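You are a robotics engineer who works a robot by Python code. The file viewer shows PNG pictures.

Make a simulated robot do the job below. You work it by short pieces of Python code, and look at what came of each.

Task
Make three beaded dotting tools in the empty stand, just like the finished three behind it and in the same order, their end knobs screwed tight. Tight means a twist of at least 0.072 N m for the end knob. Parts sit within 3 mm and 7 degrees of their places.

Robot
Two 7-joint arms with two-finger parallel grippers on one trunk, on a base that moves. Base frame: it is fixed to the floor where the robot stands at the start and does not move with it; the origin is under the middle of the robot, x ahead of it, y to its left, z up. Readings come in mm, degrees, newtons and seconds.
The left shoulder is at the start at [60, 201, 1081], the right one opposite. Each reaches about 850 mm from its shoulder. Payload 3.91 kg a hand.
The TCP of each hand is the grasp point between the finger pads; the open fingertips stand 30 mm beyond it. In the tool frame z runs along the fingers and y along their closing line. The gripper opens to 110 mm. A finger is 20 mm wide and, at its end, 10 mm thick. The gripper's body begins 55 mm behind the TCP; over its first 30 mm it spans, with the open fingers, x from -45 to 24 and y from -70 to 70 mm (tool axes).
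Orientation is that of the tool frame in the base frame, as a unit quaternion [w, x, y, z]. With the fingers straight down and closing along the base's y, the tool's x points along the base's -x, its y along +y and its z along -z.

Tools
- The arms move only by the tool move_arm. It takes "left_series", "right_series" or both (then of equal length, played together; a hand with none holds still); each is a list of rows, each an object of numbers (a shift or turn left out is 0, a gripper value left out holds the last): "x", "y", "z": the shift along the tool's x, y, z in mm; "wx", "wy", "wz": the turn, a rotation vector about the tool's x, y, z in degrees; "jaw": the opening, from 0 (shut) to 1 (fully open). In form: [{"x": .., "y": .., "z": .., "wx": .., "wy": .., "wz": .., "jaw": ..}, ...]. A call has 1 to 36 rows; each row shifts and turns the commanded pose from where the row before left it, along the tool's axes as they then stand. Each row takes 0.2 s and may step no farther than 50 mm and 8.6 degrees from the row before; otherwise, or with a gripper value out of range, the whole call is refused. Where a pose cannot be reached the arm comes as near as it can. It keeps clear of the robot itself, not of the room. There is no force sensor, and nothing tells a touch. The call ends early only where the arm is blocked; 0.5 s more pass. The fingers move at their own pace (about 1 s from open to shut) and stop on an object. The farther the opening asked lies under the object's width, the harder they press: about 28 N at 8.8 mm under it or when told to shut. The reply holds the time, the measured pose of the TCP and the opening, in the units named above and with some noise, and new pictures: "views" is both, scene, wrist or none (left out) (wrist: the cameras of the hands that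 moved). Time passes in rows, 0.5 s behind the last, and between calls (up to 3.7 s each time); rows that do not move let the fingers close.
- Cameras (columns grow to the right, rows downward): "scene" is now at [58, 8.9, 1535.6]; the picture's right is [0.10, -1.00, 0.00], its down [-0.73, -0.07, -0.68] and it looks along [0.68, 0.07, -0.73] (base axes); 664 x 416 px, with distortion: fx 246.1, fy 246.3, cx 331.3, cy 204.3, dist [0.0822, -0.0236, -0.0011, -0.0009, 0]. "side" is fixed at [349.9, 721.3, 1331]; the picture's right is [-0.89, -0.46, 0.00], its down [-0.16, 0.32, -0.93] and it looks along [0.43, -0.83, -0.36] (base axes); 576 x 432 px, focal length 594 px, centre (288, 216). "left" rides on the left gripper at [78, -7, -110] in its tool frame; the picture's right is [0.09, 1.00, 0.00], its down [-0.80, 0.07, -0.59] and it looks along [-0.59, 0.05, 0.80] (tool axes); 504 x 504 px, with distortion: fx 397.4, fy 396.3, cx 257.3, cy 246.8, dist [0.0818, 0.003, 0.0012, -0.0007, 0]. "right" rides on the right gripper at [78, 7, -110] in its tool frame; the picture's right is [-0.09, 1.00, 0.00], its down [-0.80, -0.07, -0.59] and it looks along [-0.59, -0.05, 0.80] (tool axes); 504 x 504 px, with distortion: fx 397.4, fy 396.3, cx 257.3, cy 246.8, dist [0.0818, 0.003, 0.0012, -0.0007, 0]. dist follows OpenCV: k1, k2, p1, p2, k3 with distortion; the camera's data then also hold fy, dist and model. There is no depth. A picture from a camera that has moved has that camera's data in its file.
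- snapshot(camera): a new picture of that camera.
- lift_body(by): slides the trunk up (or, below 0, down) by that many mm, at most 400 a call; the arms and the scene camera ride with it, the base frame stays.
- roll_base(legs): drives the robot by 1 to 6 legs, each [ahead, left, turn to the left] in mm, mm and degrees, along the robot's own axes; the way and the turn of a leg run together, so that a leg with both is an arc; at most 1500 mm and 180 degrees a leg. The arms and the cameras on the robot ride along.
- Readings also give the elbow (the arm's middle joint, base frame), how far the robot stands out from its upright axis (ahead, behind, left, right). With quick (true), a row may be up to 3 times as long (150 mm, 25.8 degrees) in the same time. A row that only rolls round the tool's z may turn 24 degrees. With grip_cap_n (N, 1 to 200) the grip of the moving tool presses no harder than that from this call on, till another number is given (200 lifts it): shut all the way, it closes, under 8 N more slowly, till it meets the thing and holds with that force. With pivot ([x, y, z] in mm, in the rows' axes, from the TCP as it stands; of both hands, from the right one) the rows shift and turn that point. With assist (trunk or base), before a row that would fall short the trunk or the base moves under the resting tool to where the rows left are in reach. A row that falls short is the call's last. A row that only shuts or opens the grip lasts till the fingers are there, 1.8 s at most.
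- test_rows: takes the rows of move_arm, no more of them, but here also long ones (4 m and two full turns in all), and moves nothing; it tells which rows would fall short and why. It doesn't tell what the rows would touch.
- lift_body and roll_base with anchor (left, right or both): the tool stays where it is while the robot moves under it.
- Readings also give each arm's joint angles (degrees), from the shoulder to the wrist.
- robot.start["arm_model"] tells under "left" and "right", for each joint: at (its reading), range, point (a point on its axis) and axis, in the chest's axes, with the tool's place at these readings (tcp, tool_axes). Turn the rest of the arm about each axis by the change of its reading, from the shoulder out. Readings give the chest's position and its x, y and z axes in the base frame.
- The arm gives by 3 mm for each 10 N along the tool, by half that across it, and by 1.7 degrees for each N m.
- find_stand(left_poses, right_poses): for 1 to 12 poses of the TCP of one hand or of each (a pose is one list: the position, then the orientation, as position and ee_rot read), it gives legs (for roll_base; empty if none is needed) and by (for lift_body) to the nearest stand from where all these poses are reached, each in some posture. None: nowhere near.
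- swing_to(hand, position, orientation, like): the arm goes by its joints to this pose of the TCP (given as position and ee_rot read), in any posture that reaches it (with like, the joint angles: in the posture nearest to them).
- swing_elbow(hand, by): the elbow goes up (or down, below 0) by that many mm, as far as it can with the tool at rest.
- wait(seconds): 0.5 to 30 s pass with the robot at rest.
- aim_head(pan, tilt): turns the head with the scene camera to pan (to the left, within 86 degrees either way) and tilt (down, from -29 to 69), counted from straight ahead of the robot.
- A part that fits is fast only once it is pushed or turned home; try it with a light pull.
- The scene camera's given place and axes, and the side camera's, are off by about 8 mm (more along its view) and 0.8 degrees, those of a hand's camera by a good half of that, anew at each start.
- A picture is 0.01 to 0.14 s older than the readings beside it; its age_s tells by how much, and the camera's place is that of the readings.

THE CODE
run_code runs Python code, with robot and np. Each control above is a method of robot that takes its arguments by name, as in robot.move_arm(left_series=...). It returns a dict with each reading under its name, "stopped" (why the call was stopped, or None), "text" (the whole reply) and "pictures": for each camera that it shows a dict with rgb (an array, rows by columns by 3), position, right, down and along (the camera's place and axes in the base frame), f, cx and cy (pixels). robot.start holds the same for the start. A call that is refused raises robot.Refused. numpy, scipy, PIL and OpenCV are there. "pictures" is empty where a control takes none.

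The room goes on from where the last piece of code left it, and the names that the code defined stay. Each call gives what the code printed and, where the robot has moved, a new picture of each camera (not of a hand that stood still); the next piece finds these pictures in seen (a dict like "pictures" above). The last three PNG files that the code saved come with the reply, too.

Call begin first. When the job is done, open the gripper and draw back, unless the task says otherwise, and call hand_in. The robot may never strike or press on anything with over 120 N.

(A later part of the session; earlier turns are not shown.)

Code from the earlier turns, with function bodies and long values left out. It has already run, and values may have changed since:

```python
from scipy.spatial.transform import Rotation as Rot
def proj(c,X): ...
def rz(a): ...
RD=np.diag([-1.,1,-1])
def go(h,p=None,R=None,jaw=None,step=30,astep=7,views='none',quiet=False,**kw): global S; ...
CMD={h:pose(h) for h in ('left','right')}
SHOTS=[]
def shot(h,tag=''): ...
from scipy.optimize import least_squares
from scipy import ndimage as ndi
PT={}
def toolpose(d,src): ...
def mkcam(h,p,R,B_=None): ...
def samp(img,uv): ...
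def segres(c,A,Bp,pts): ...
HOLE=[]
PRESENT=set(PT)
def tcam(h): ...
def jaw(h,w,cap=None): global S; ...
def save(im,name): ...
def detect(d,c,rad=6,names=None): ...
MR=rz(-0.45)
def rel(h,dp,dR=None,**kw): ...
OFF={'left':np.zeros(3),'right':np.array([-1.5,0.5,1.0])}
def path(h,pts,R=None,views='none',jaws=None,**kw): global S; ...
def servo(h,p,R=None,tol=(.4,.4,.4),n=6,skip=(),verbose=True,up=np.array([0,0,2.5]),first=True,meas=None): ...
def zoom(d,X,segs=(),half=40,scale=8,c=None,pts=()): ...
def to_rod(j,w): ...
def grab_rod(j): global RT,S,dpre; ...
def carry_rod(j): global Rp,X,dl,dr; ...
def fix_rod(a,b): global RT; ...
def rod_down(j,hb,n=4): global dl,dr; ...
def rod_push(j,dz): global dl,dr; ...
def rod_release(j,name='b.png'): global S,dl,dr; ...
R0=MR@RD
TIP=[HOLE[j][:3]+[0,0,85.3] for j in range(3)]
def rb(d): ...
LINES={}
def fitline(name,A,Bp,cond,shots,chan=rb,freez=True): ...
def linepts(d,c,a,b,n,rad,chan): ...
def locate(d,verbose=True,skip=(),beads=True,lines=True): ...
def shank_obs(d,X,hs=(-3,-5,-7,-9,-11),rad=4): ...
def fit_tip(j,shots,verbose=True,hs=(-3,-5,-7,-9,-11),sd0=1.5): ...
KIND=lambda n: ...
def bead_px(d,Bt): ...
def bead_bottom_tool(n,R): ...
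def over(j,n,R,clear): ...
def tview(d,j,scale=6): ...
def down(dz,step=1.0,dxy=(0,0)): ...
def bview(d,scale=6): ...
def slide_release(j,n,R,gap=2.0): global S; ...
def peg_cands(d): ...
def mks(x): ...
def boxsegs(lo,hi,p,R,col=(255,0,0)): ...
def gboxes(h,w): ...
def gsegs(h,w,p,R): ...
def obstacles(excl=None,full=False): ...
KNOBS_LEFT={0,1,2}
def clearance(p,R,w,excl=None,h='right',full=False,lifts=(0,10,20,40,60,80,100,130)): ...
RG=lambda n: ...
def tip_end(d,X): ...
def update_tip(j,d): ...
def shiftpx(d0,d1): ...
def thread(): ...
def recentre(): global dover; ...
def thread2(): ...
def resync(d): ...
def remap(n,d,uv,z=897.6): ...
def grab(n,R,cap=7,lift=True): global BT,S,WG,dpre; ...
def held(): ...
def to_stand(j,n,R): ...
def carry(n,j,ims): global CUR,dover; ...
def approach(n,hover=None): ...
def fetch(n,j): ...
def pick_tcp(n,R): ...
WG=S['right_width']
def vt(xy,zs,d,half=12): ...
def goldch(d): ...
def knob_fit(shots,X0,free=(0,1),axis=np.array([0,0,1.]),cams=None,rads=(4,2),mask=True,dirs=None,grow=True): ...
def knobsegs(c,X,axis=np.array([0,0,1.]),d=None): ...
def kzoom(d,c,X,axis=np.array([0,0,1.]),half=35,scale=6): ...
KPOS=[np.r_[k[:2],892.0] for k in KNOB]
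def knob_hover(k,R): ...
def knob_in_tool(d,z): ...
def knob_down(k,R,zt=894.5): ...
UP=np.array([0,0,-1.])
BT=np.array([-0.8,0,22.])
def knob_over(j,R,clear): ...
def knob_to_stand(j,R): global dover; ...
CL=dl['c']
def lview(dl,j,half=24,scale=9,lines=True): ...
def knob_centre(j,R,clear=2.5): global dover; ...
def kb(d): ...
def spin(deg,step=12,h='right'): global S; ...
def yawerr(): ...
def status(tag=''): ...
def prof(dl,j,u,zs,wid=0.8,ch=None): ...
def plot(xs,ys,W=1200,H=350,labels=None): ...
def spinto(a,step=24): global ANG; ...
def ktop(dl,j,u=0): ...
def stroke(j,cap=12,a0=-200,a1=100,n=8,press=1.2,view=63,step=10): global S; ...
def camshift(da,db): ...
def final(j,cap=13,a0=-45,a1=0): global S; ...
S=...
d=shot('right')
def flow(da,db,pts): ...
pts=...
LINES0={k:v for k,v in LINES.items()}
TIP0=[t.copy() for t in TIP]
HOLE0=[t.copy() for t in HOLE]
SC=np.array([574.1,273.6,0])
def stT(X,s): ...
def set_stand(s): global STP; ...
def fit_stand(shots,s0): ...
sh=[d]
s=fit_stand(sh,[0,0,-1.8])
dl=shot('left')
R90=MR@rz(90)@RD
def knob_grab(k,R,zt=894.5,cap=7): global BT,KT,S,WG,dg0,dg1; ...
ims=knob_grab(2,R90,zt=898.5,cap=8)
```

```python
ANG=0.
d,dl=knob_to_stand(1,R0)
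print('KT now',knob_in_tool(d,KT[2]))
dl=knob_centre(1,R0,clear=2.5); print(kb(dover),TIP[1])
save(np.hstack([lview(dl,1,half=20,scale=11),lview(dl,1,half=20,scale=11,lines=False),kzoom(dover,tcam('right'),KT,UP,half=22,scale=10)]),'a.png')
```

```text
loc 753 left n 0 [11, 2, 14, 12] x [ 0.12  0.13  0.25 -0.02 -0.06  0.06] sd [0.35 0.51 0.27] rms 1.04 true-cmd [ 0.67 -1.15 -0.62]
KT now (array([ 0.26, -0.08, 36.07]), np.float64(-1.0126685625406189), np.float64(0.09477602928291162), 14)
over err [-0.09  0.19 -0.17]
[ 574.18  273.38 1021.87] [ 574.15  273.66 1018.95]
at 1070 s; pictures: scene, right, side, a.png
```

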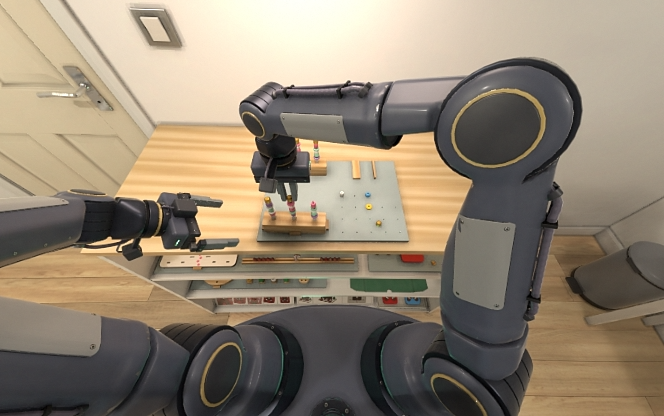

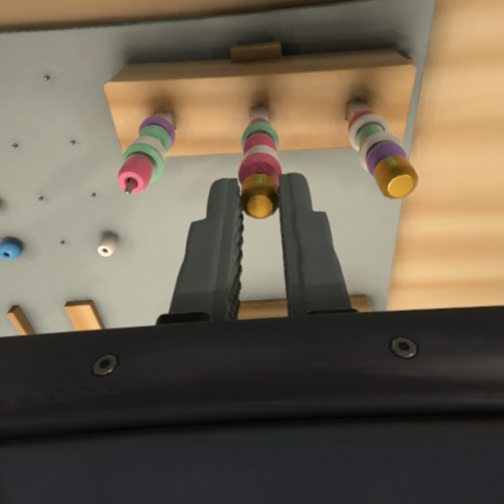

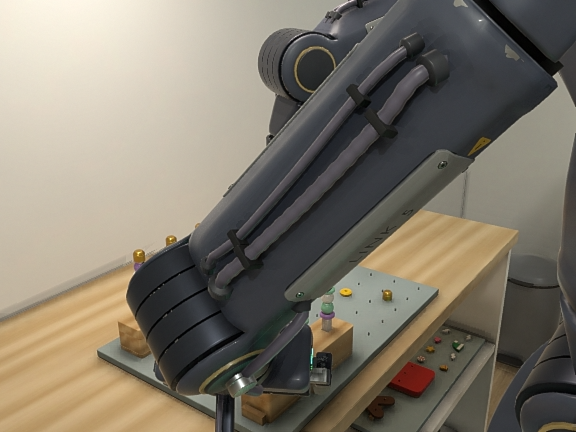

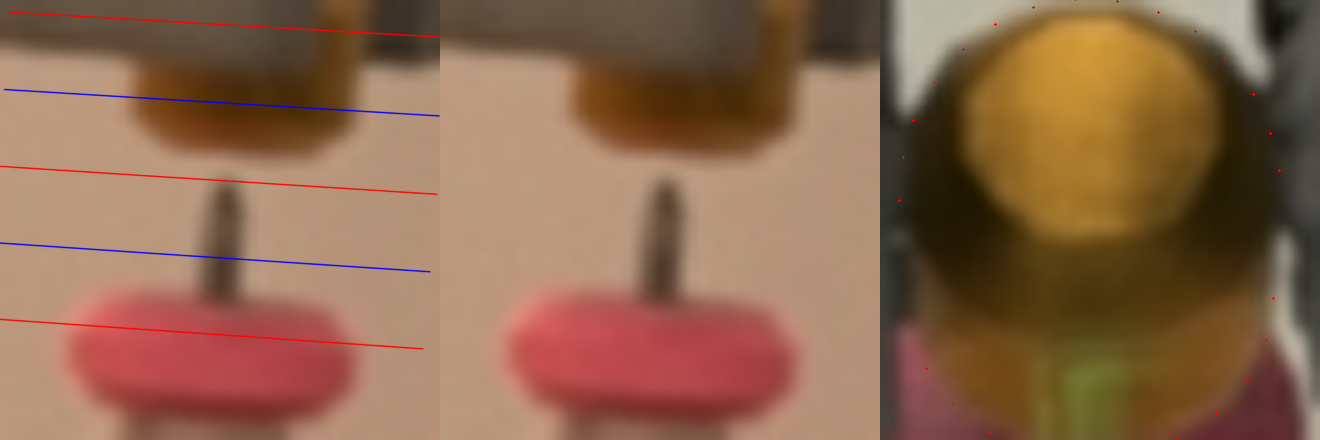

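```python
def lat(dl,j,zk,zr):
    """sideways place of knob (at height zk) and rod (at zr), + = picture right"""
    xy=TIP[j][:2]; v=np.r_[xy-CL['position'][:2],0]; v/=np.linalg.norm(v); e=np.cross(v,[0,0,1.])
    us=np.arange(-11,11.01,.1); im=dl['rgb'].astype(float)[...,1]
    P=lambda z:np.mean([samp(im,proj(CL,[np.r_[xy,z+dz]+e*u for u in us])) for dz in (-.4,0,.4)],0)
    def edges(p,lo,hi):
        g=ndi.gaussian_filter1d(p,3,order=1); out=[]
        for sg,m in ((-1,(us>-hi)&(us<-lo)),(1,(us>lo)&(us<hi))):
            gg=np.where(m,sg*g,-1e9); k=gg.argmax(); w=np.clip(sg*g-.4*gg[k],0,None)*(abs(us-us[k])<1.2); out.append((w*us).sum()/w.sum())
        return out
    k=edges(P(zk),4,10.5); r=edges(P(zr),0,3.5)
    return np.mean(k),np.mean(r),k[1]-k[0],r[1]-r[0],e[:2]
print(lat(dl,1,1024.5,1016.5))
t=CMD['right'][0]+[0.75,0.3,0]; path('right',[t+[0,0,1.5]]*2+[t+[0,0,-.5]]*2)
d=shot('right'); locate(d,verbose=False); dl=shot('left'); print(kb(d),lat(dl,1,kb(d)[2]+2.6,1016.5))
save(lview(dl,1,half=20,scale=11),'a.png')
```

```text
(np.float64(1.3304124876109156), np.float64(0.7809763699328806), np.float64(13.874610967109206), np.float64(2.4476216863009315), array([-0.91, -0.42]))
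[ 574.34  273.15 1020.31] (np.float64(1.3459804469365695), np.float64(0.7000962620628903), np.float64(13.81833580217303), np.float64(2.4211337864629), array([-0.91, -0.42]))
at 1071 s; pictures: scene, side, a.png
```

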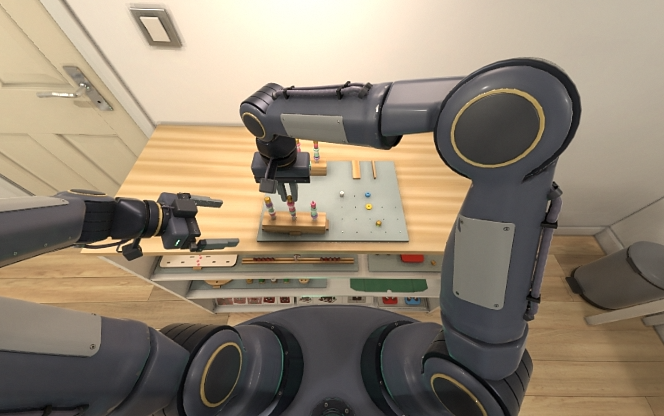

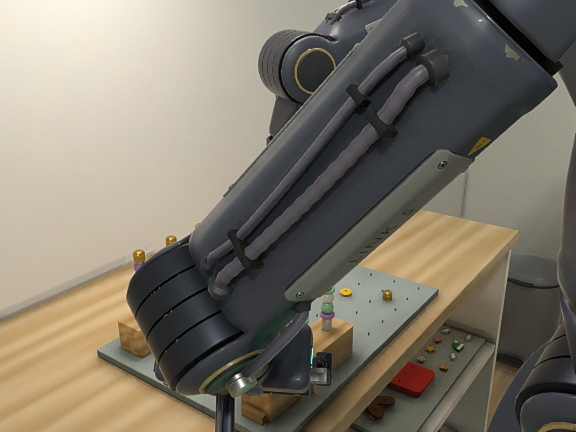

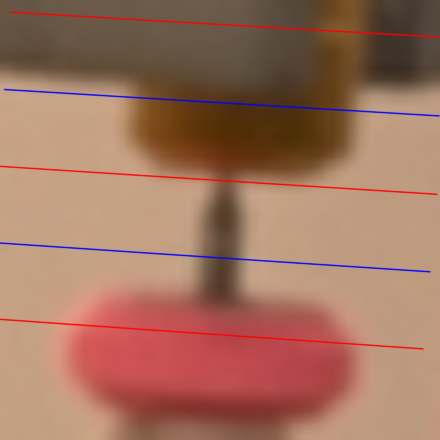

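```python
def kerr(j,zr=1016.5):
    d=shot('right'); locate(d,verbose=False); dl=shot('left'); K=kb(d)
    k,r,wk,wr,e=lat(dl,j,K[2]+min(2.6,KT[2]-30-0.6),zr); v=np.array([-e[1],e[0]])
    # sideways from the left camera, y from the right camera
    ey=TIP[j][1]-K[1]; ex=((r-k)-e[1]*ey)/e[0]
    return np.array([ex,ey,0.]),K,d,dl,(k,r,wk,wr)
def kcentre(j,zb=1021.0,n=10,tol=.33):
    offs=[]
    for it in range(n):
        E,K,d,dl,info=kerr(j); E[2]=zb-K[2]; print(' err',E,'K',K,np.round(info,2))
        if np.abs(E[:2]).max()<tol and abs(E[2])<1: break
        offs.append(CMD['right'][0]+E); t=np.mean(offs[-3:],0); path('right',[t+[0,0,2]]*2+[t]*2)
    return d,dl
d,dl=kcentre(1); save(lview(dl,1,half=20,scale=11),'a.png')
```

```text
err [0.47 0.52 0.69] K [ 574.38  273.14 1020.31] [ 1.33  0.69 13.83  2.42]
 err [-0.89 -0.05 -1.38] K [ 575.39  273.71 1022.38] [-0.13  0.7  13.98  2.54]
 err [ 0.3  -0.32 -0.88] K [ 574.47  273.98 1021.88] [ 0.85  0.72 14.02  2.5 ]
at 1073 s; pictures: scene, side, a.png
```

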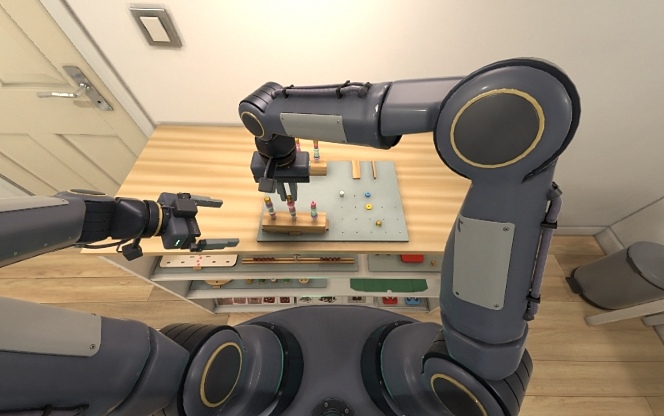

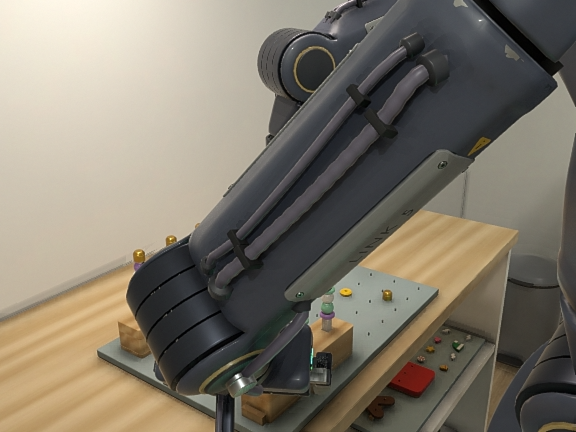

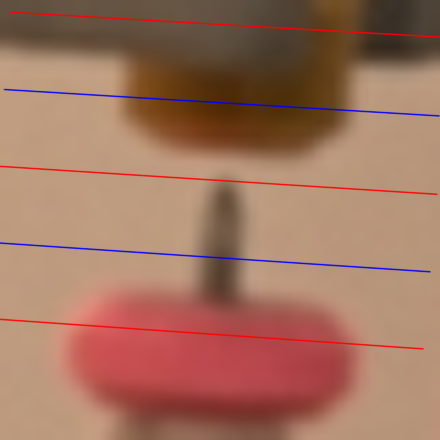

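```python
def klower(j,steps=(2,1.5,1.5,1.3,1.0,0.8,0.8,0.8,0.8,0.8)):
    d=shot('right'); locate(d,verbose=False); lag0=d['true'][0][2]-d['cmd'][0][2]; ims=[]
    for dz in steps:
        d=down(dz); dl=shot('left'); lag=d['true'][0][2]-d['cmd'][0][2]-lag0; K=kb(d)
        print(K,'lag %.2f'%lag,'w',d['w']); ims.append(lview(dl,j,half=20,scale=7))
        if lag>1.9 or (K[2]<1014.6 and lag>1.2): break
    while len(ims)%5: ims.append(ims[0]*0)
    save(np.vstack([np.hstack(ims[i:i+5]) for i in range(0,len(ims),5)]),'a.png'); return d,dl,lag
d,dl,lag=klower(1)
```

```text
[ 574.35  273.67 1019.6 ] lag -0.31 w 14.2
[ 574.88  274.25 1017.54] lag -0.87 w 14.2
[ 575.06  275.3  1016.86] lag -0.05 w 14.2
[ 574.9   274.79 1015.73] lag 0.12 w 14.2
[ 574.99  275.15 1013.97] lag -0.64 w 14.2
[ 574.93  274.1  1012.96] lag -0.85 w 14.2
[ 575.06  274.01 1013.  ] lag -0.01 w 14.2
[ 575.08  274.07 1012.89] lag 0.68 w 14.2
[ 575.17  274.13 1012.86] lag 1.45 w 14.2
at 1079 s; pictures: scene, right, side, a.png
```

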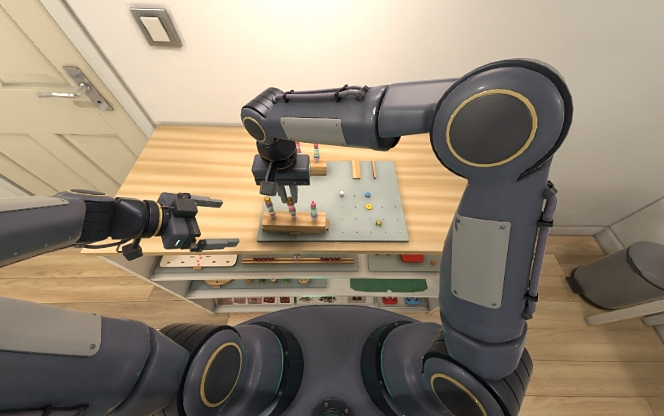

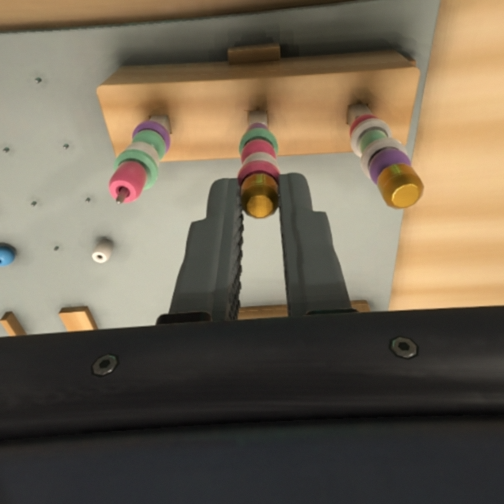

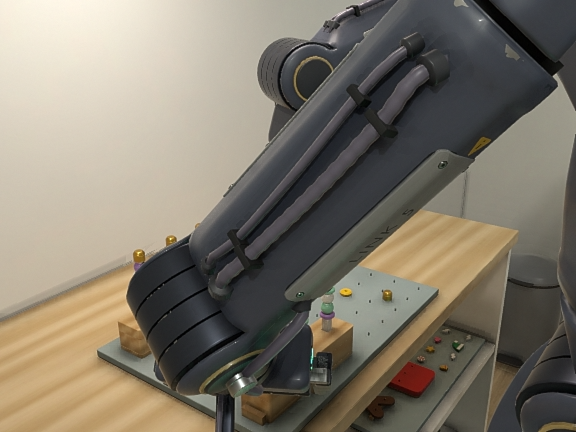

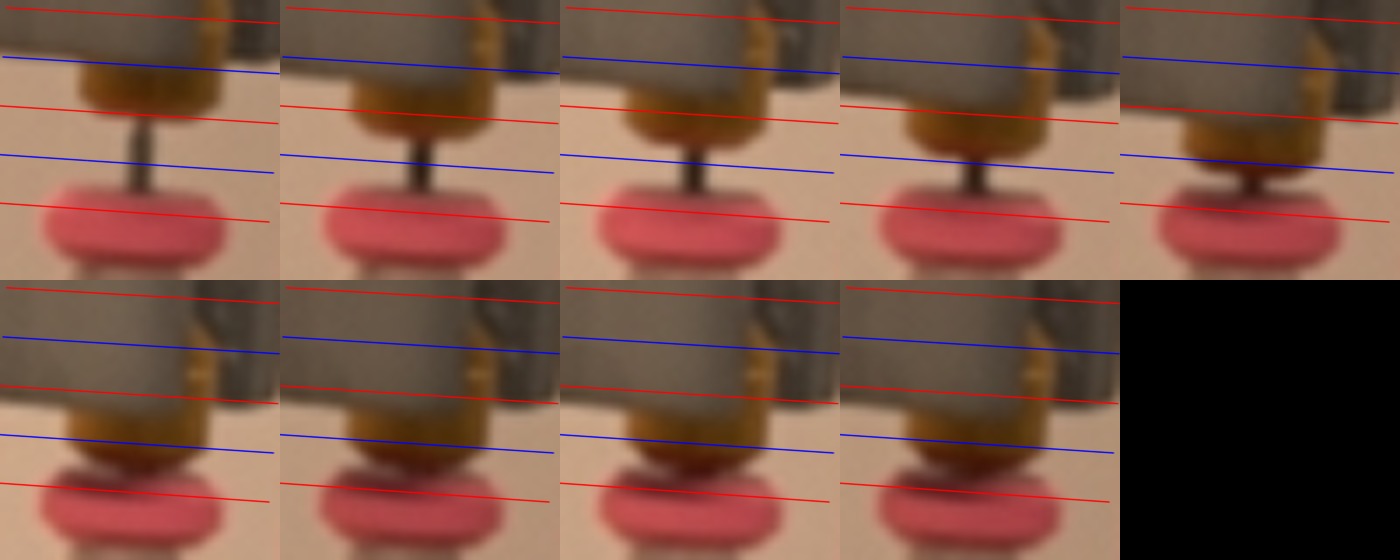

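```python
rel('right',[-1.1,-0.4,0.4]); d,dl=status('centred')
spinto(63,10); d,dl=status('63'); print(ktop(dl,1)); i1=lview(dl,1,half=20,scale=10)
spinto(100,10); rel('right',[0,0,1.8]); jaw('right',22); spinto(63); d,dl=status('open'); print(ktop(dl,1)); i2=lview(dl,1,half=20,scale=10)
spinto(0); d=shot('right'); locate(d); 
E=np.r_[TIP[1][:2],1046.5]-d['true'][0]; print(E); OFF['right']=CMD['right'][0]-d['true'][0]
d=servo('right',np.r_[TIP[1][:2],1046.5],tol=(.5,.5,.8),n=4,up=np.array([0,0,1.5])); KT=np.array([0,0,33.3]); dl=shot('left')
save(np.hstack([i1,i2,lview(dl,1,half=20,scale=10)]),'a.png')
```

```text
centred kb [ 574.35  274.15 1013.  ] true-cmd [ 1.34 -1.    1.85] sd [0.16 0.15 0.14] w 14.2 rot [ 0.01  0.11 -0.27] j7 58.4
63 kb [ 573.86  273.87 1012.14] true-cmd [ 0.56 -1.57  0.98] sd [0.17 0.55 0.39] w 14.2 rot [ 0.12 -0.23 -0.02] j7 115.1
[1027.67 1021.93]
open kb [ 574.37  274.13 1012.76] true-cmd [ 1.09 -1.44 -0.19] sd [0.17 0.55 0.39] w 22.2 rot [ 0.16  0.02 -0.43] j7 113.9
[1027.66 1022.18]
loc 793 right n 1 [10, 3, 3, 16] x [ 0.39  0.82 -0.02  0.02 -0.01  0.01] sd [0.16 0.15 0.14] rms 0.43 true-cmd [ 1.35 -1.27  0.67]
[-0.7 -0.3 -3.2]
 servo 794 err [0.76 0.24 0.14] rot [-0.28  0.05  0.44] sd [0.16 0.15 0.14]
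 servo 795 err [0.5  0.19 0.42] rot [-0.3   0.07  0.39] sd [0.16 0.15 0.13]
 servo 796 err [-0.57  0.06 -0.26] rot [-0.28  0.03  0.39] sd [0.16 0.15 0.13]
 servo 797 err [-0.34  0.    0.15] rot [-0.29  0.07  0.37] sd [0.16 0.15 0.13]
at 1088 s; pictures: scene, right, side, a.png
```

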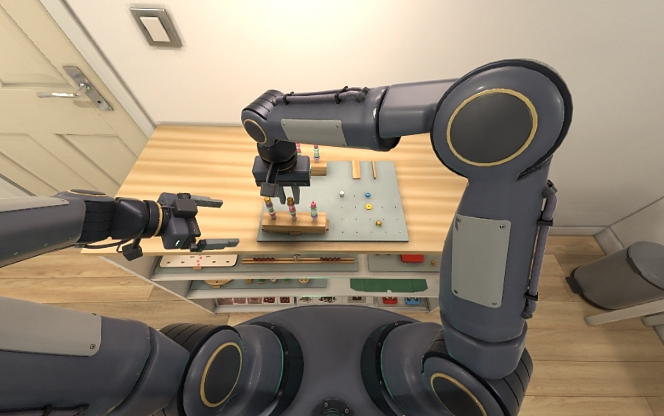

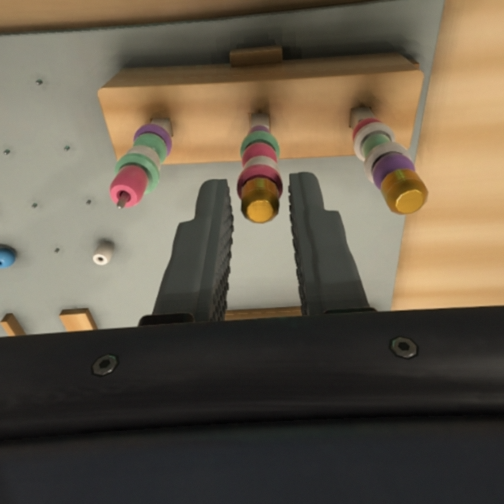

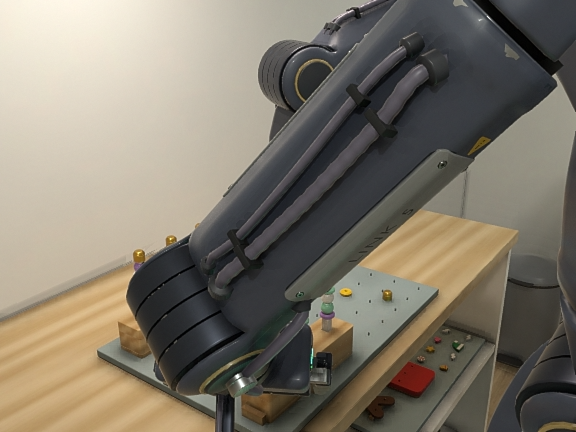

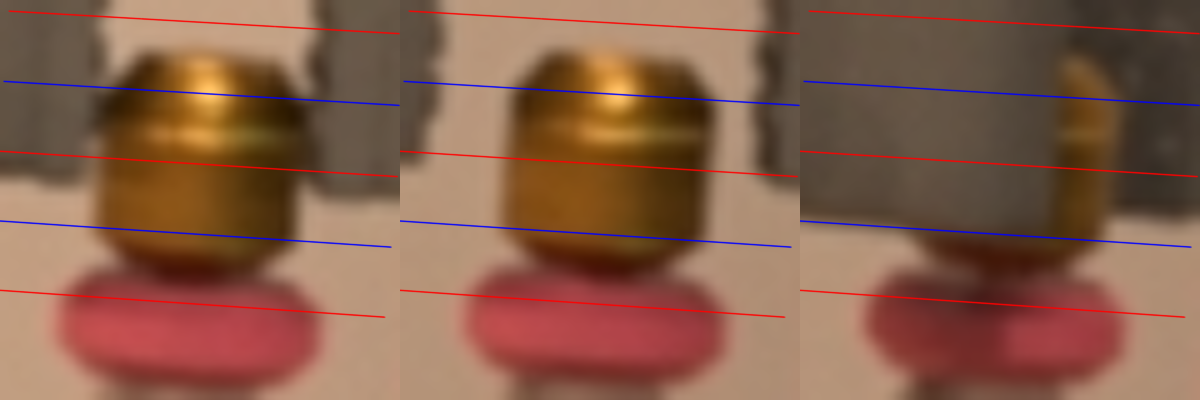

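```python
def runstrokes(j,n,cap=10,press=1.0):
    ims=[]
    for k in range(n):
        ds=stroke(j,cap=cap,n=3,press=press); dl=[s for s in SHOTS if s['h']=='left'][-1]; ims.append(lview(dl,j,half=18,scale=9))
        save(np.hstack(ims),'c.png')
runstrokes(1,4)
```

```text
widths [14.5, 14.5, 14.5, 14.5]
open kb [ 574.97  273.56 1012.78] true-cmd [ 1.23 -1.59 -0.01] sd [0.17 0.55 0.39] w 22.7 rot [-0.11 -0.35 -0.43] j7 114.3
top [1027.17 1021.73]
widths [14.1, 14.1, 14.0, 14.0]
open kb [ 574.85  274.65 1013.11] true-cmd [ 1.18 -0.57  0.32] sd [0.17 0.55 0.39] w 22.1 rot [ 0.09 -0.07 -0.43] j7 114.7
top [1026.74 1021.21]
widths [14.6, 14.5, 14.5, 14.5]
open kb [ 574.51  272.85 1012.4 ] true-cmd [ 0.71 -2.29 -0.39] sd [0.17 0.55 0.39] w 22.4 rot [-0.18 -0.44 -0.43] j7 114.8
top [1026.35 1020.84]
widths [14.2, 14.2, 14.2, 14.3]
open kb [ 575.16  272.88 1011.77] true-cmd [ 1.6  -2.29 -1.02] sd [0.17 0.55 0.39] w 22.2 rot [ 0.12 -0.23 -0.27] j7 114.8
top [1026.06 1020.64]
at 1143 s; pictures: scene, right, side, b.png, a.png, c.png
```

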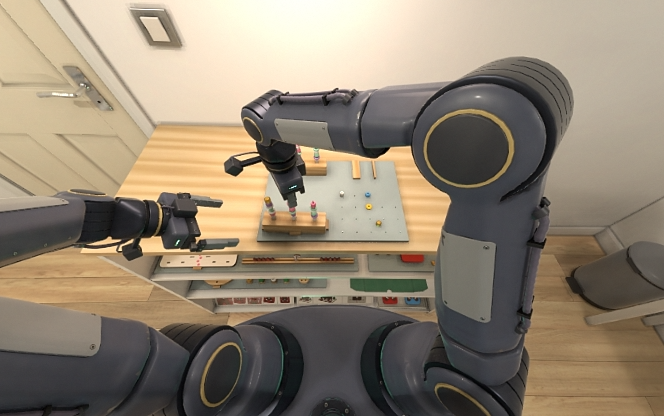

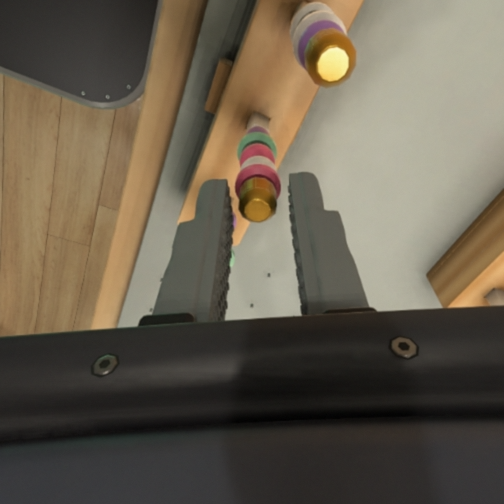

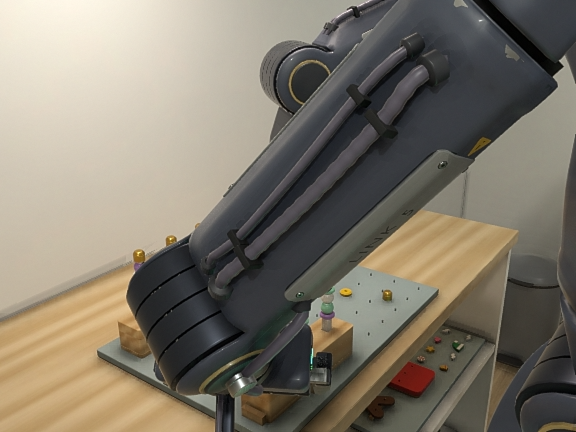

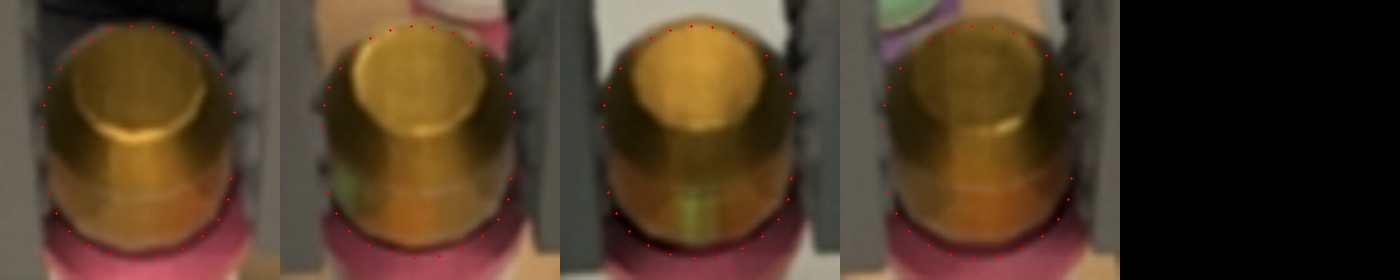

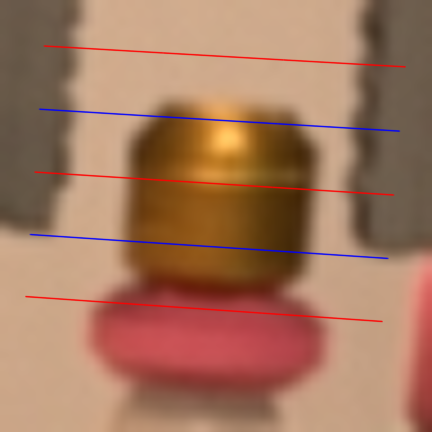

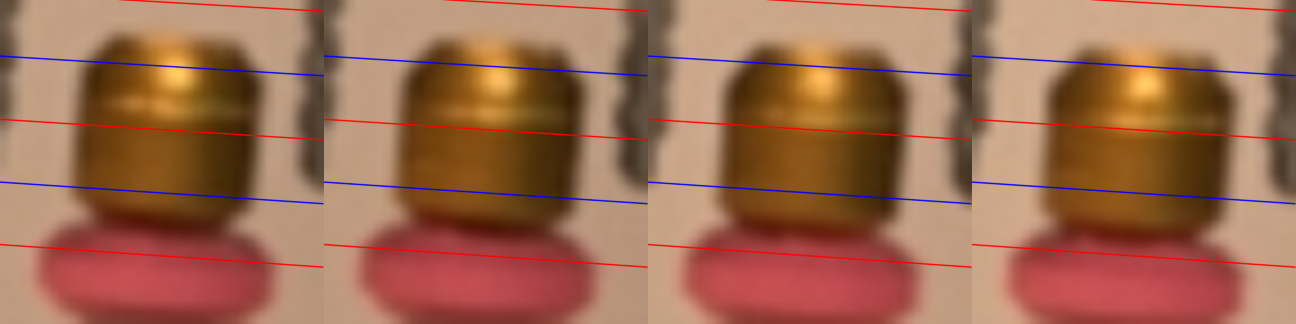

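```python
rel('right',[0,0,0.7]); lpre=shot('left')
ds=stroke(1,cap=13,n=14,press=0.5)
dl=shot('left'); print(flow(lpre,dl,pts[:2]+pts[6:8]))
```

```text
widths [14.2, 14.2, 14.2, 14.2, 14.2, 14.3, 13.8, 13.9, 13.9, 13.9, 14.1, 14.1, 14.1, 14.2, 14.4]
open kb [ 574.86  273.51 1013.48] true-cmd [ 1.21 -1.78 -0.01] sd [0.17 0.55 0.39] w 22.3 rot [ 0.    0.   -0.68] j7 114.6
top [1025.78 1020.4 ]
[[ 0.39 -0.09]
 [ 0.35  0.  ]
 [ 0.55 -0.02]
 [-0.07 -0.17]]
at 1165 s; pictures: scene, side, b.png, a.png
```

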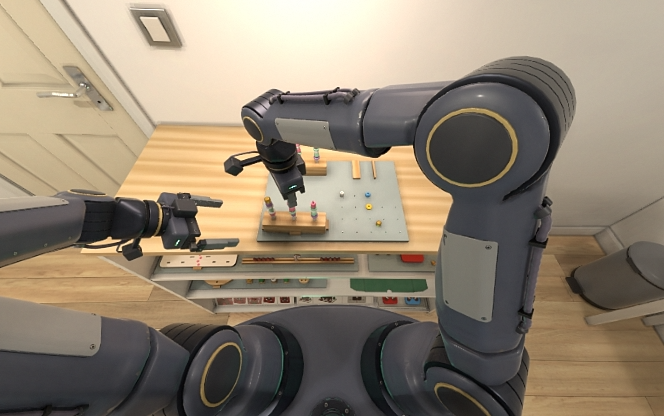

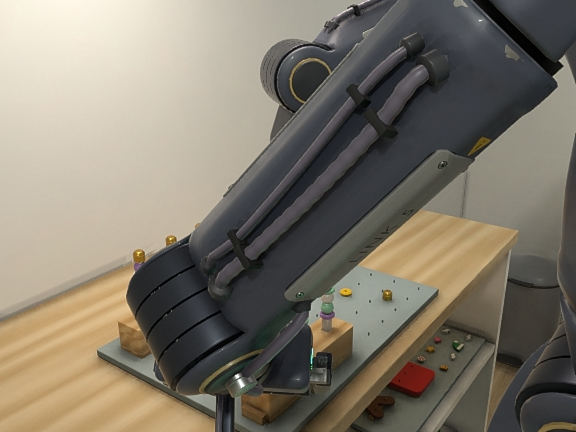

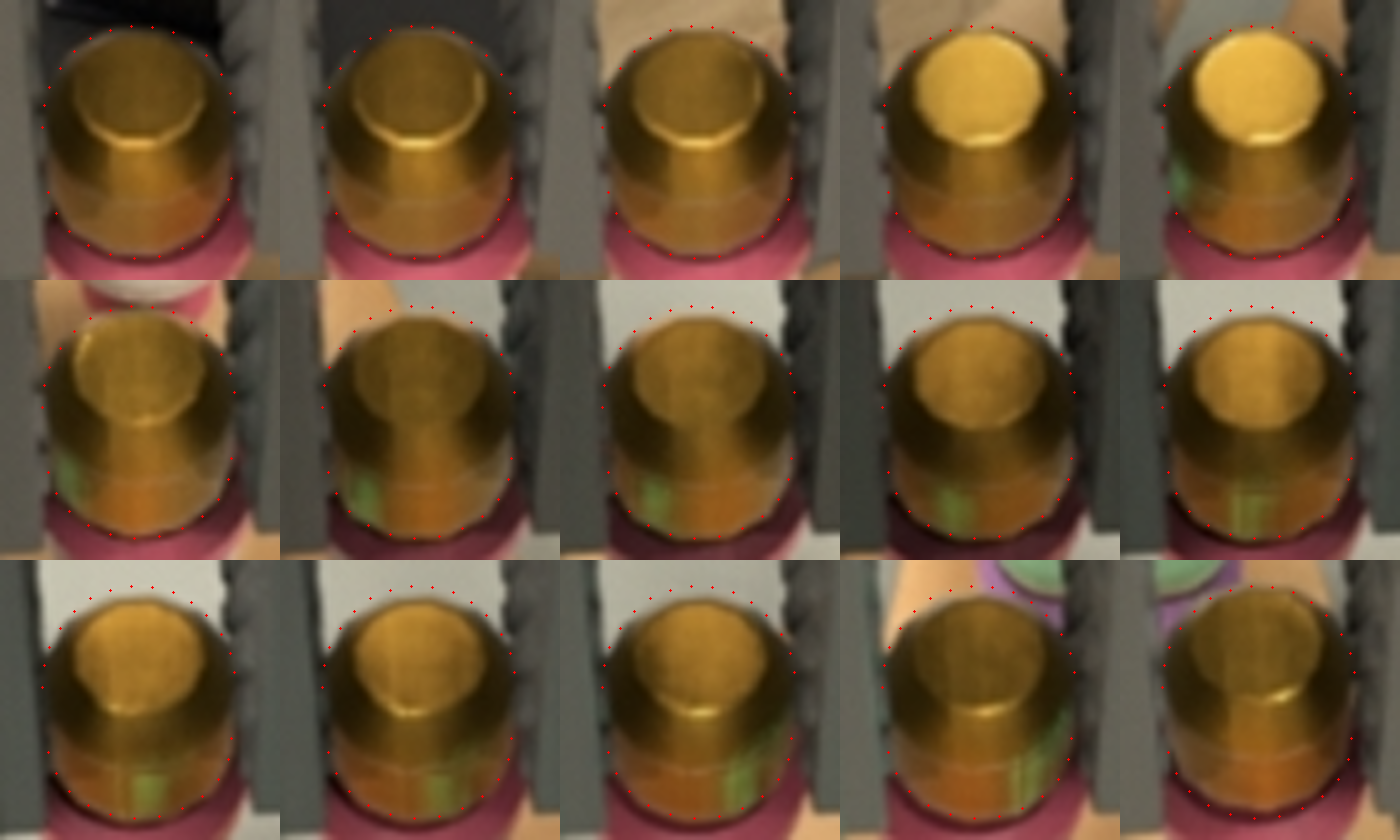

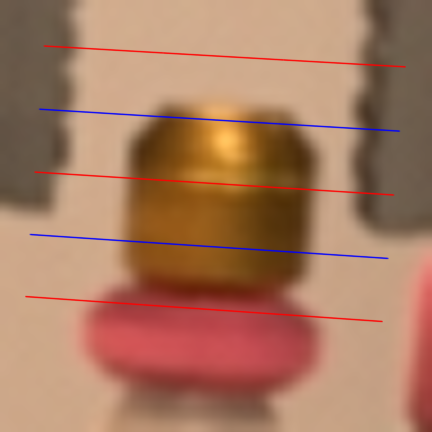

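```python
dA,dB,dC=final(1,cap=16,a0=-50)
spinto(63); dl=shot('left'); print(ktop(dl,1)); spinto(0)
rel('right',[0,0,36]); sh=[shot('right')]
for p in ([590,300,1085],[590,246,1085],[580,218,1082],[600,170,1085]):
    go('right',p,R0,quiet=True); sh.append(shot('right'))
s=fit_stand(sh,STP); set_stand(s)
for x in sh: locate(x)
resync(sh[-1]); print(TIP)
dl=shot('left')
save(np.hstack([tview(sh[3],0),zoom(dl,np.r_[TIP[0][:2],1016],half=15,scale=14,c=CL,pts=[np.r_[TIP[0][:2],z] for z in (1014,1016,1018,1019.2)]),zoom(dl,np.r_[TIP[1][:2],980],half=105,scale=2,c=CL)]),'c.png')
```

```text
widths [14.3, 14.3, 14.4, 14.2, 13.8, 13.8] yaw loaded [ 0.1  -0.24 -0.39] free [ 0.22 -0.13 -0.39] j7 58.8 58.8 cam rot B->C (np.float64(-0.03567454818421952), array([ 0.46, -0.9 ], dtype=float32), 33) A->C (np.float64(-0.11525160964247341), array([ 0.44, -1.14], dtype=float32), 35)
[1025.75 1020.28]
stand [ 0.14 -0.17 -1.85] sd [0.11 0.1  0.07] rms 0.644134718690123
loc 853 right n 2 [8, 3, 3, 17] x [ 0.02  0.81  0.7   0.02 -0.01 -0.01] sd [0.18 0.17 0.15] rms 0.65 true-cmd [ 1.27 -2.1   0.7 ]
loc 854 right n 1 [10, 2, 13] x [ 0.85  0.49  0.65  0.03 -0.01  0.05] sd [0.19 0.21 0.21] rms 0.62 true-cmd [-0.44 -1.35 -0.22]
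loc 855 right n 3 [9, 2, 14, 1, 5] x [ 0.37  0.02  0.8  -0.01  0.02  0.06] sd [0.15 0.2  0.16] rms 0.92 true-cmd [-0.25 -0.41  1.26]
loc 856 right n 2 [8, 12, 5] x [ 0.08 -0.23  0.58  0.01  0.    0.06] sd [0.15 0.24 0.18] rms 0.62 true-cmd [-0.28 -1.06  0.43]
loc 857 right n 2 [8, 12, 8] x [ 0.54  0.    0.37 -0.03 -0.03  0.04] sd [0.16 0.24 0.36] rms 0.61 true-cmd [ 0.58 -0.89  0.26]
[array([ 572.34,  218.52, 1018.95]), array([ 574.36,  273.63, 1018.95]), array([ 576.46,  328.93, 1018.95])]
at 1183 s; pictures: scene, right, side, b.png, a.png, c.png
```

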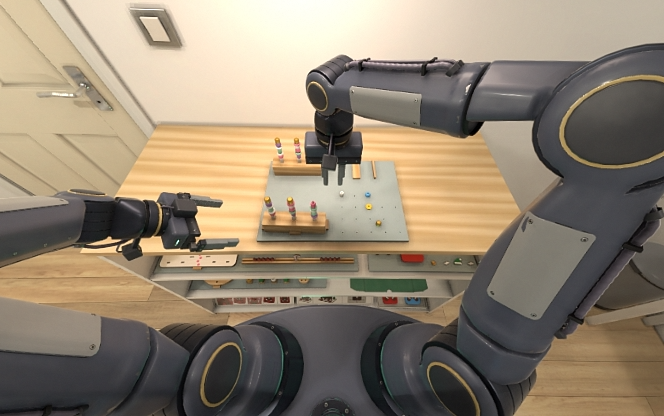

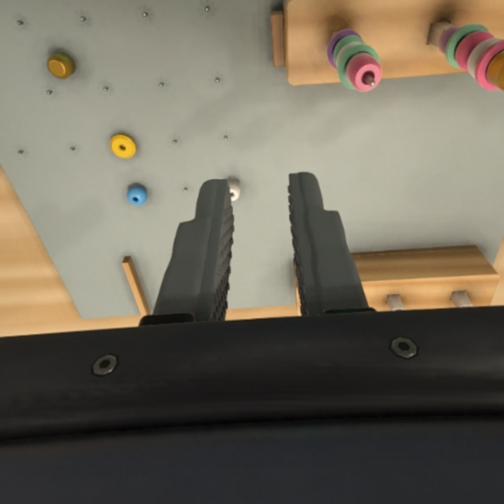

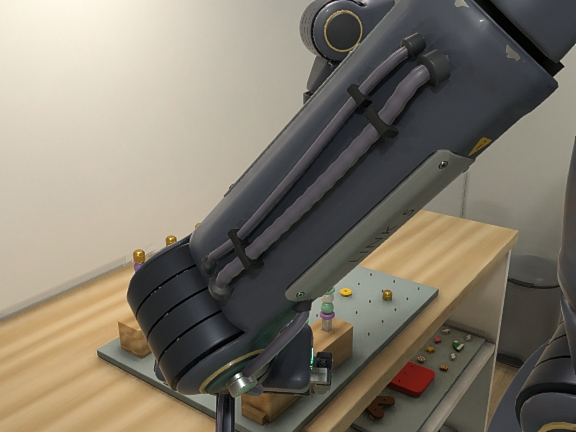

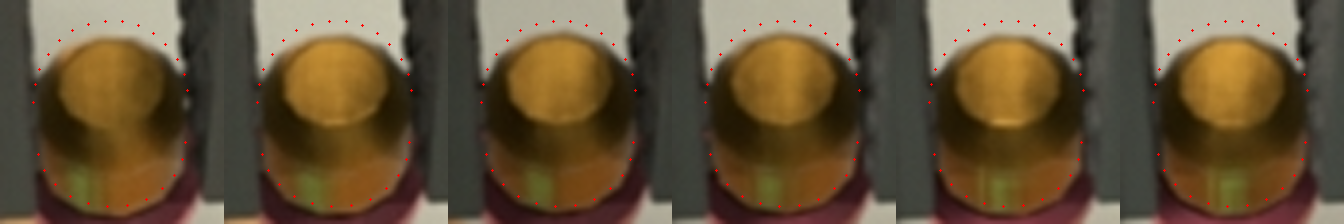

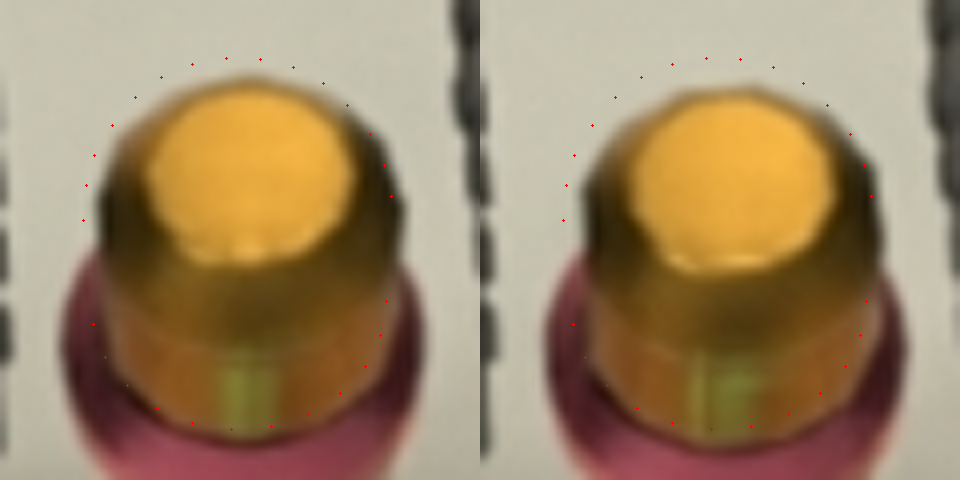

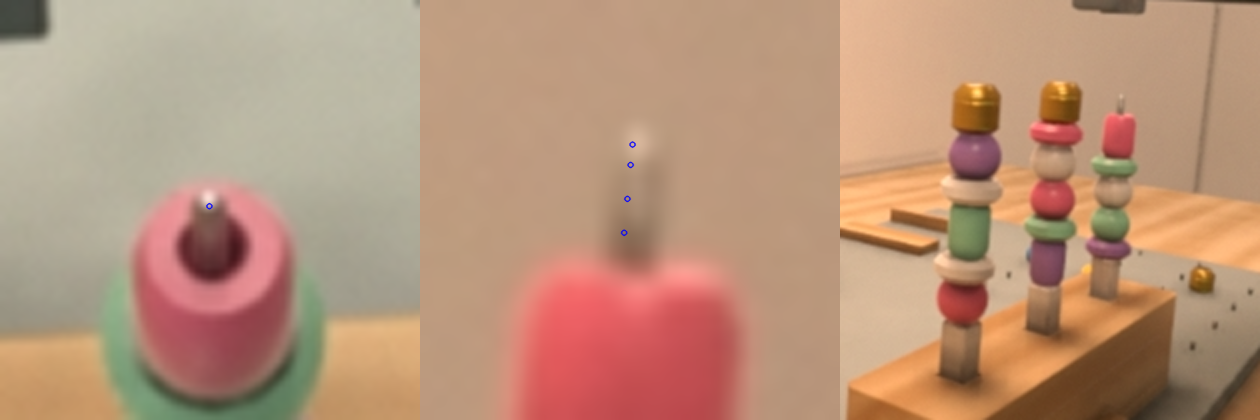

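```python
ims=knob_hover(1,R0); print(KPOS[1])
ims+=knob_grab(1,R0,zt=896.5,cap=8)
save(np.vstack([np.hstack(ims[:2]+[ims[0]*0]),np.hstack(ims[2:])]),'a.png')
```

```text
clearance [(6.1, 'peg', 4), (40.2, 'yellow_disc', 6), (82.7, 'blue_ball', 7)]
(array([577.61,  37.87, 892.  ]), np.float64(-0.9258758173266461), np.float64(0.10114253476745816), 20)
(array([577.93,  37.68, 892.  ]), np.float64(-0.9582830067741204), np.float64(0.09146998676020957), 19)
[577.74  37.75 892.  ]
knob in tool [-0.22  0.01 35.03] world err [ 0.04 -0.22 -0.53] sd [0.55 0.29 0.48] tries 2
width 14.2 14.2 KT [-0.39  0.02 35.03] [-0.44 -0.01 35.03]
at 1194 s; pictures: scene, right, side, a.png
```

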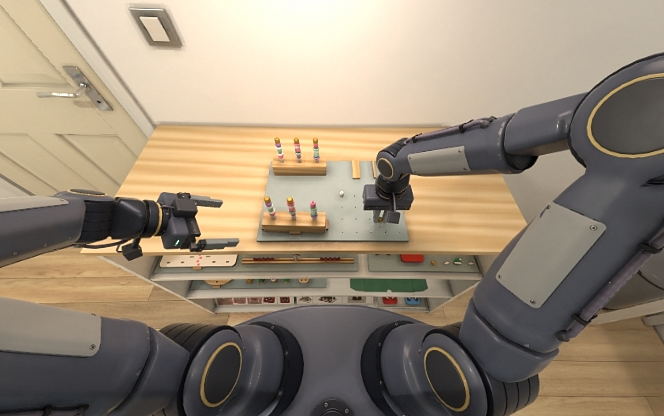

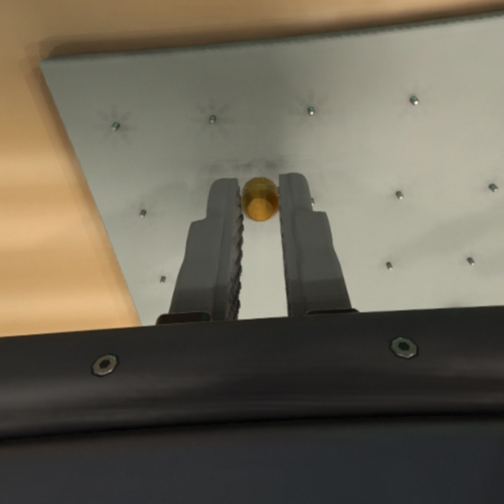

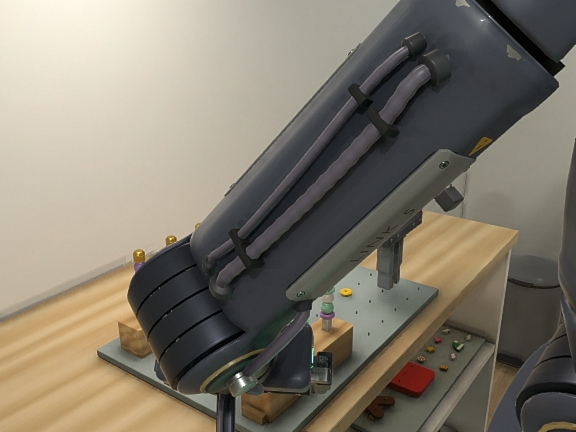

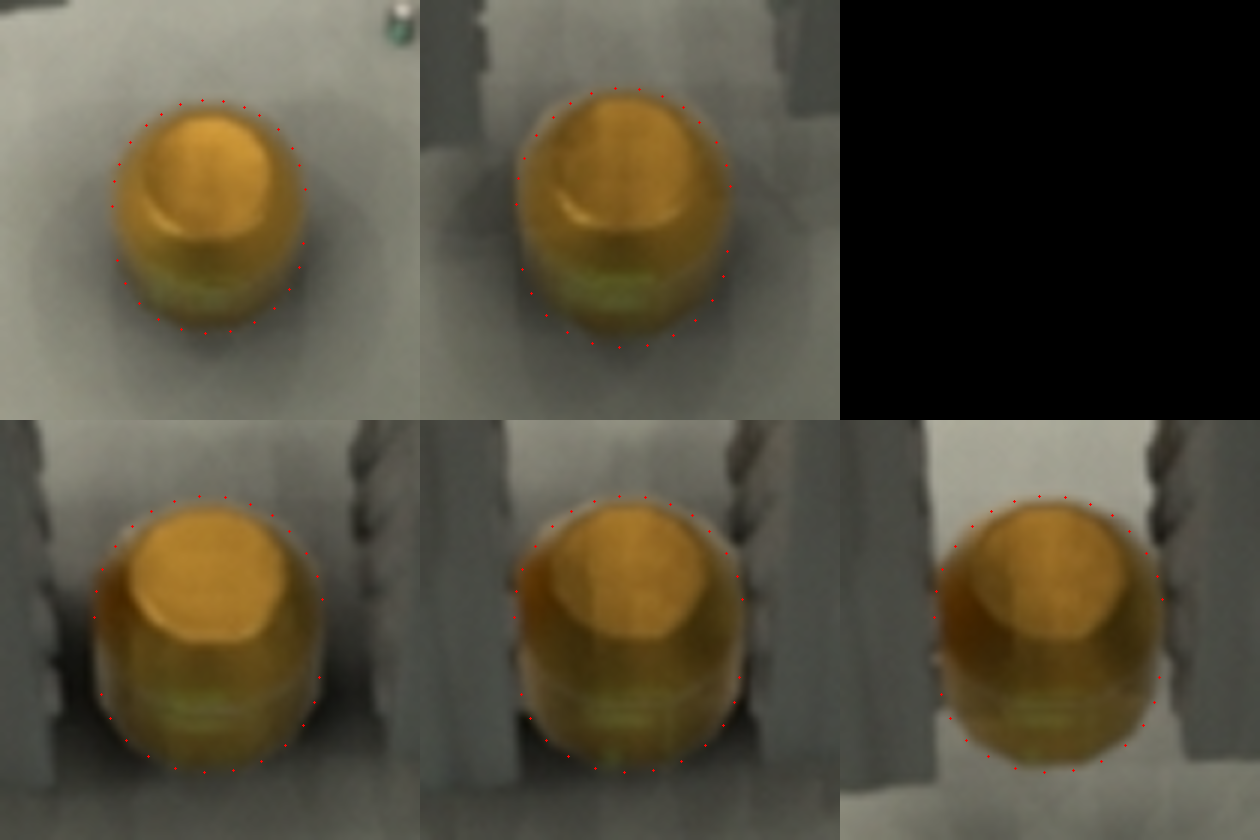

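```python
ANG=0.
d,dl=knob_to_stand(0,R0)
print('KT now',knob_in_tool(d,KT[2]))
dl=knob_centre(0,R0,clear=3.2); print(kb(dover),TIP[0]); i0=lview(dl,0,half=18,scale=12)
d,dl=kcentre(0,zb=1022)
save(np.hstack([i0,lview(dl,0,half=18,scale=12)]),'a.png')
```

```text
loc 868 left n 0 [11, 2, 16, 12] x [-0.75 -0.37  0.53 -0.04  0.    0.  ] sd [0.35 0.51 0.28] rms 1.02 true-cmd [ 0.82 -1.83 -0.7 ]
KT now (array([-0.56, -0.06, 35.03]), np.float64(-1.0668605531831348), np.float64(0.08537198460325612), 14)
over err [-0.2   0.09 -0.03]
[ 572.62  218.45 1022.43] [ 572.34  218.52 1018.95]
 err [ 0.32  0.08 -0.44] K [ 572.64  218.44 1022.44] [ 0.96  0.63 13.87  2.58]
at 1203 s; pictures: scene, right, side, a.png
```

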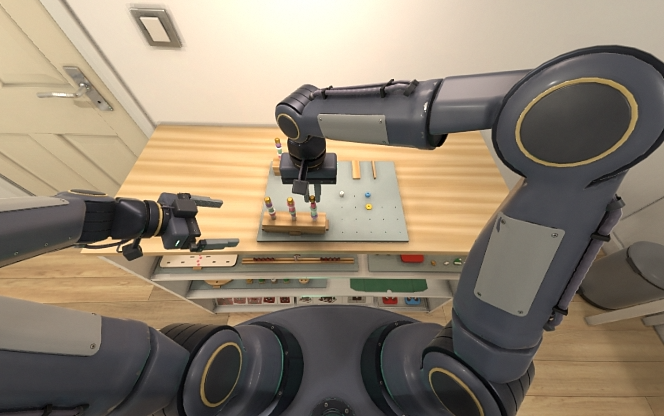

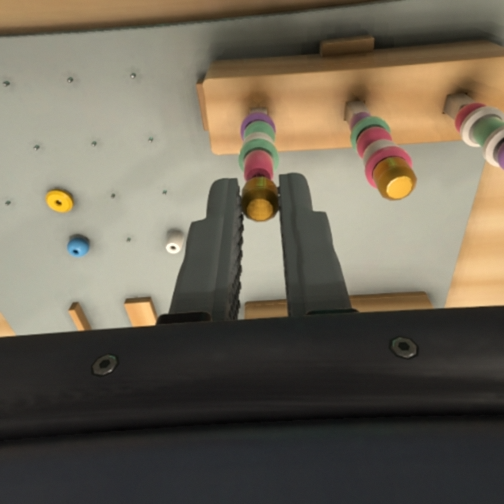

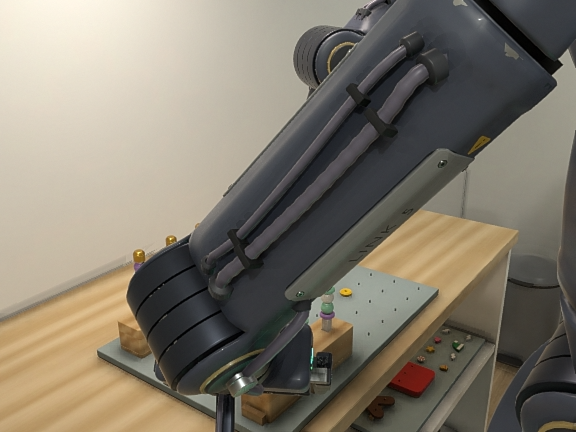

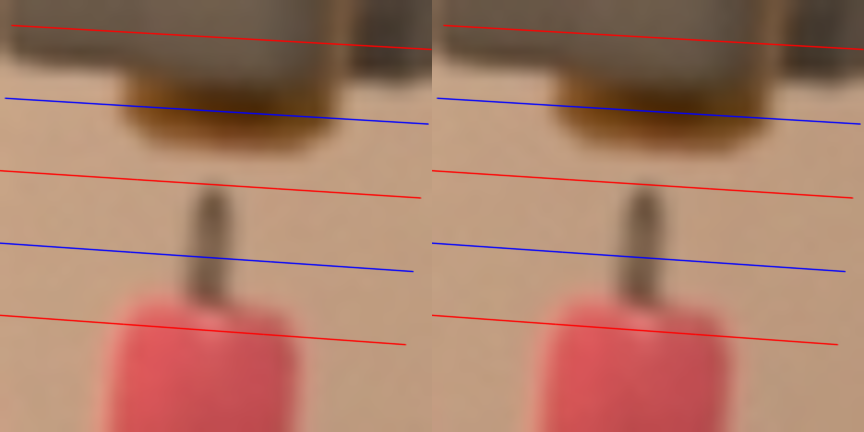

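```python
down(1.0,dxy=(0.35,0.05))
d,dl,lag=klower(0,steps=(1.5,1.5,1.5,1.3,1.0,0.8,0.8,0.8,0.8,0.8))
```

```text
[ 572.74  218.49 1019.34] lag -0.91 w 14.2
[ 572.79  219.16 1018.71] lag -0.04 w 14.2
[ 572.88  219.27 1016.96] lag -0.29 w 14.2
[ 572.95  218.92 1015.69] lag -0.26 w 14.2
[ 572.95  218.71 1014.23] lag -0.72 w 14.2
[ 572.87  218.42 1013.41] lag -0.73 w 14.3
[ 572.95  218.33 1013.17] lag -0.17 w 14.2
[ 572.24  218.51 1013.04] lag 0.49 w 14.2
[ 572.25  218.56 1013.07] lag 1.32 w 14.2
at 1210 s; pictures: scene, right, side, a.png
```

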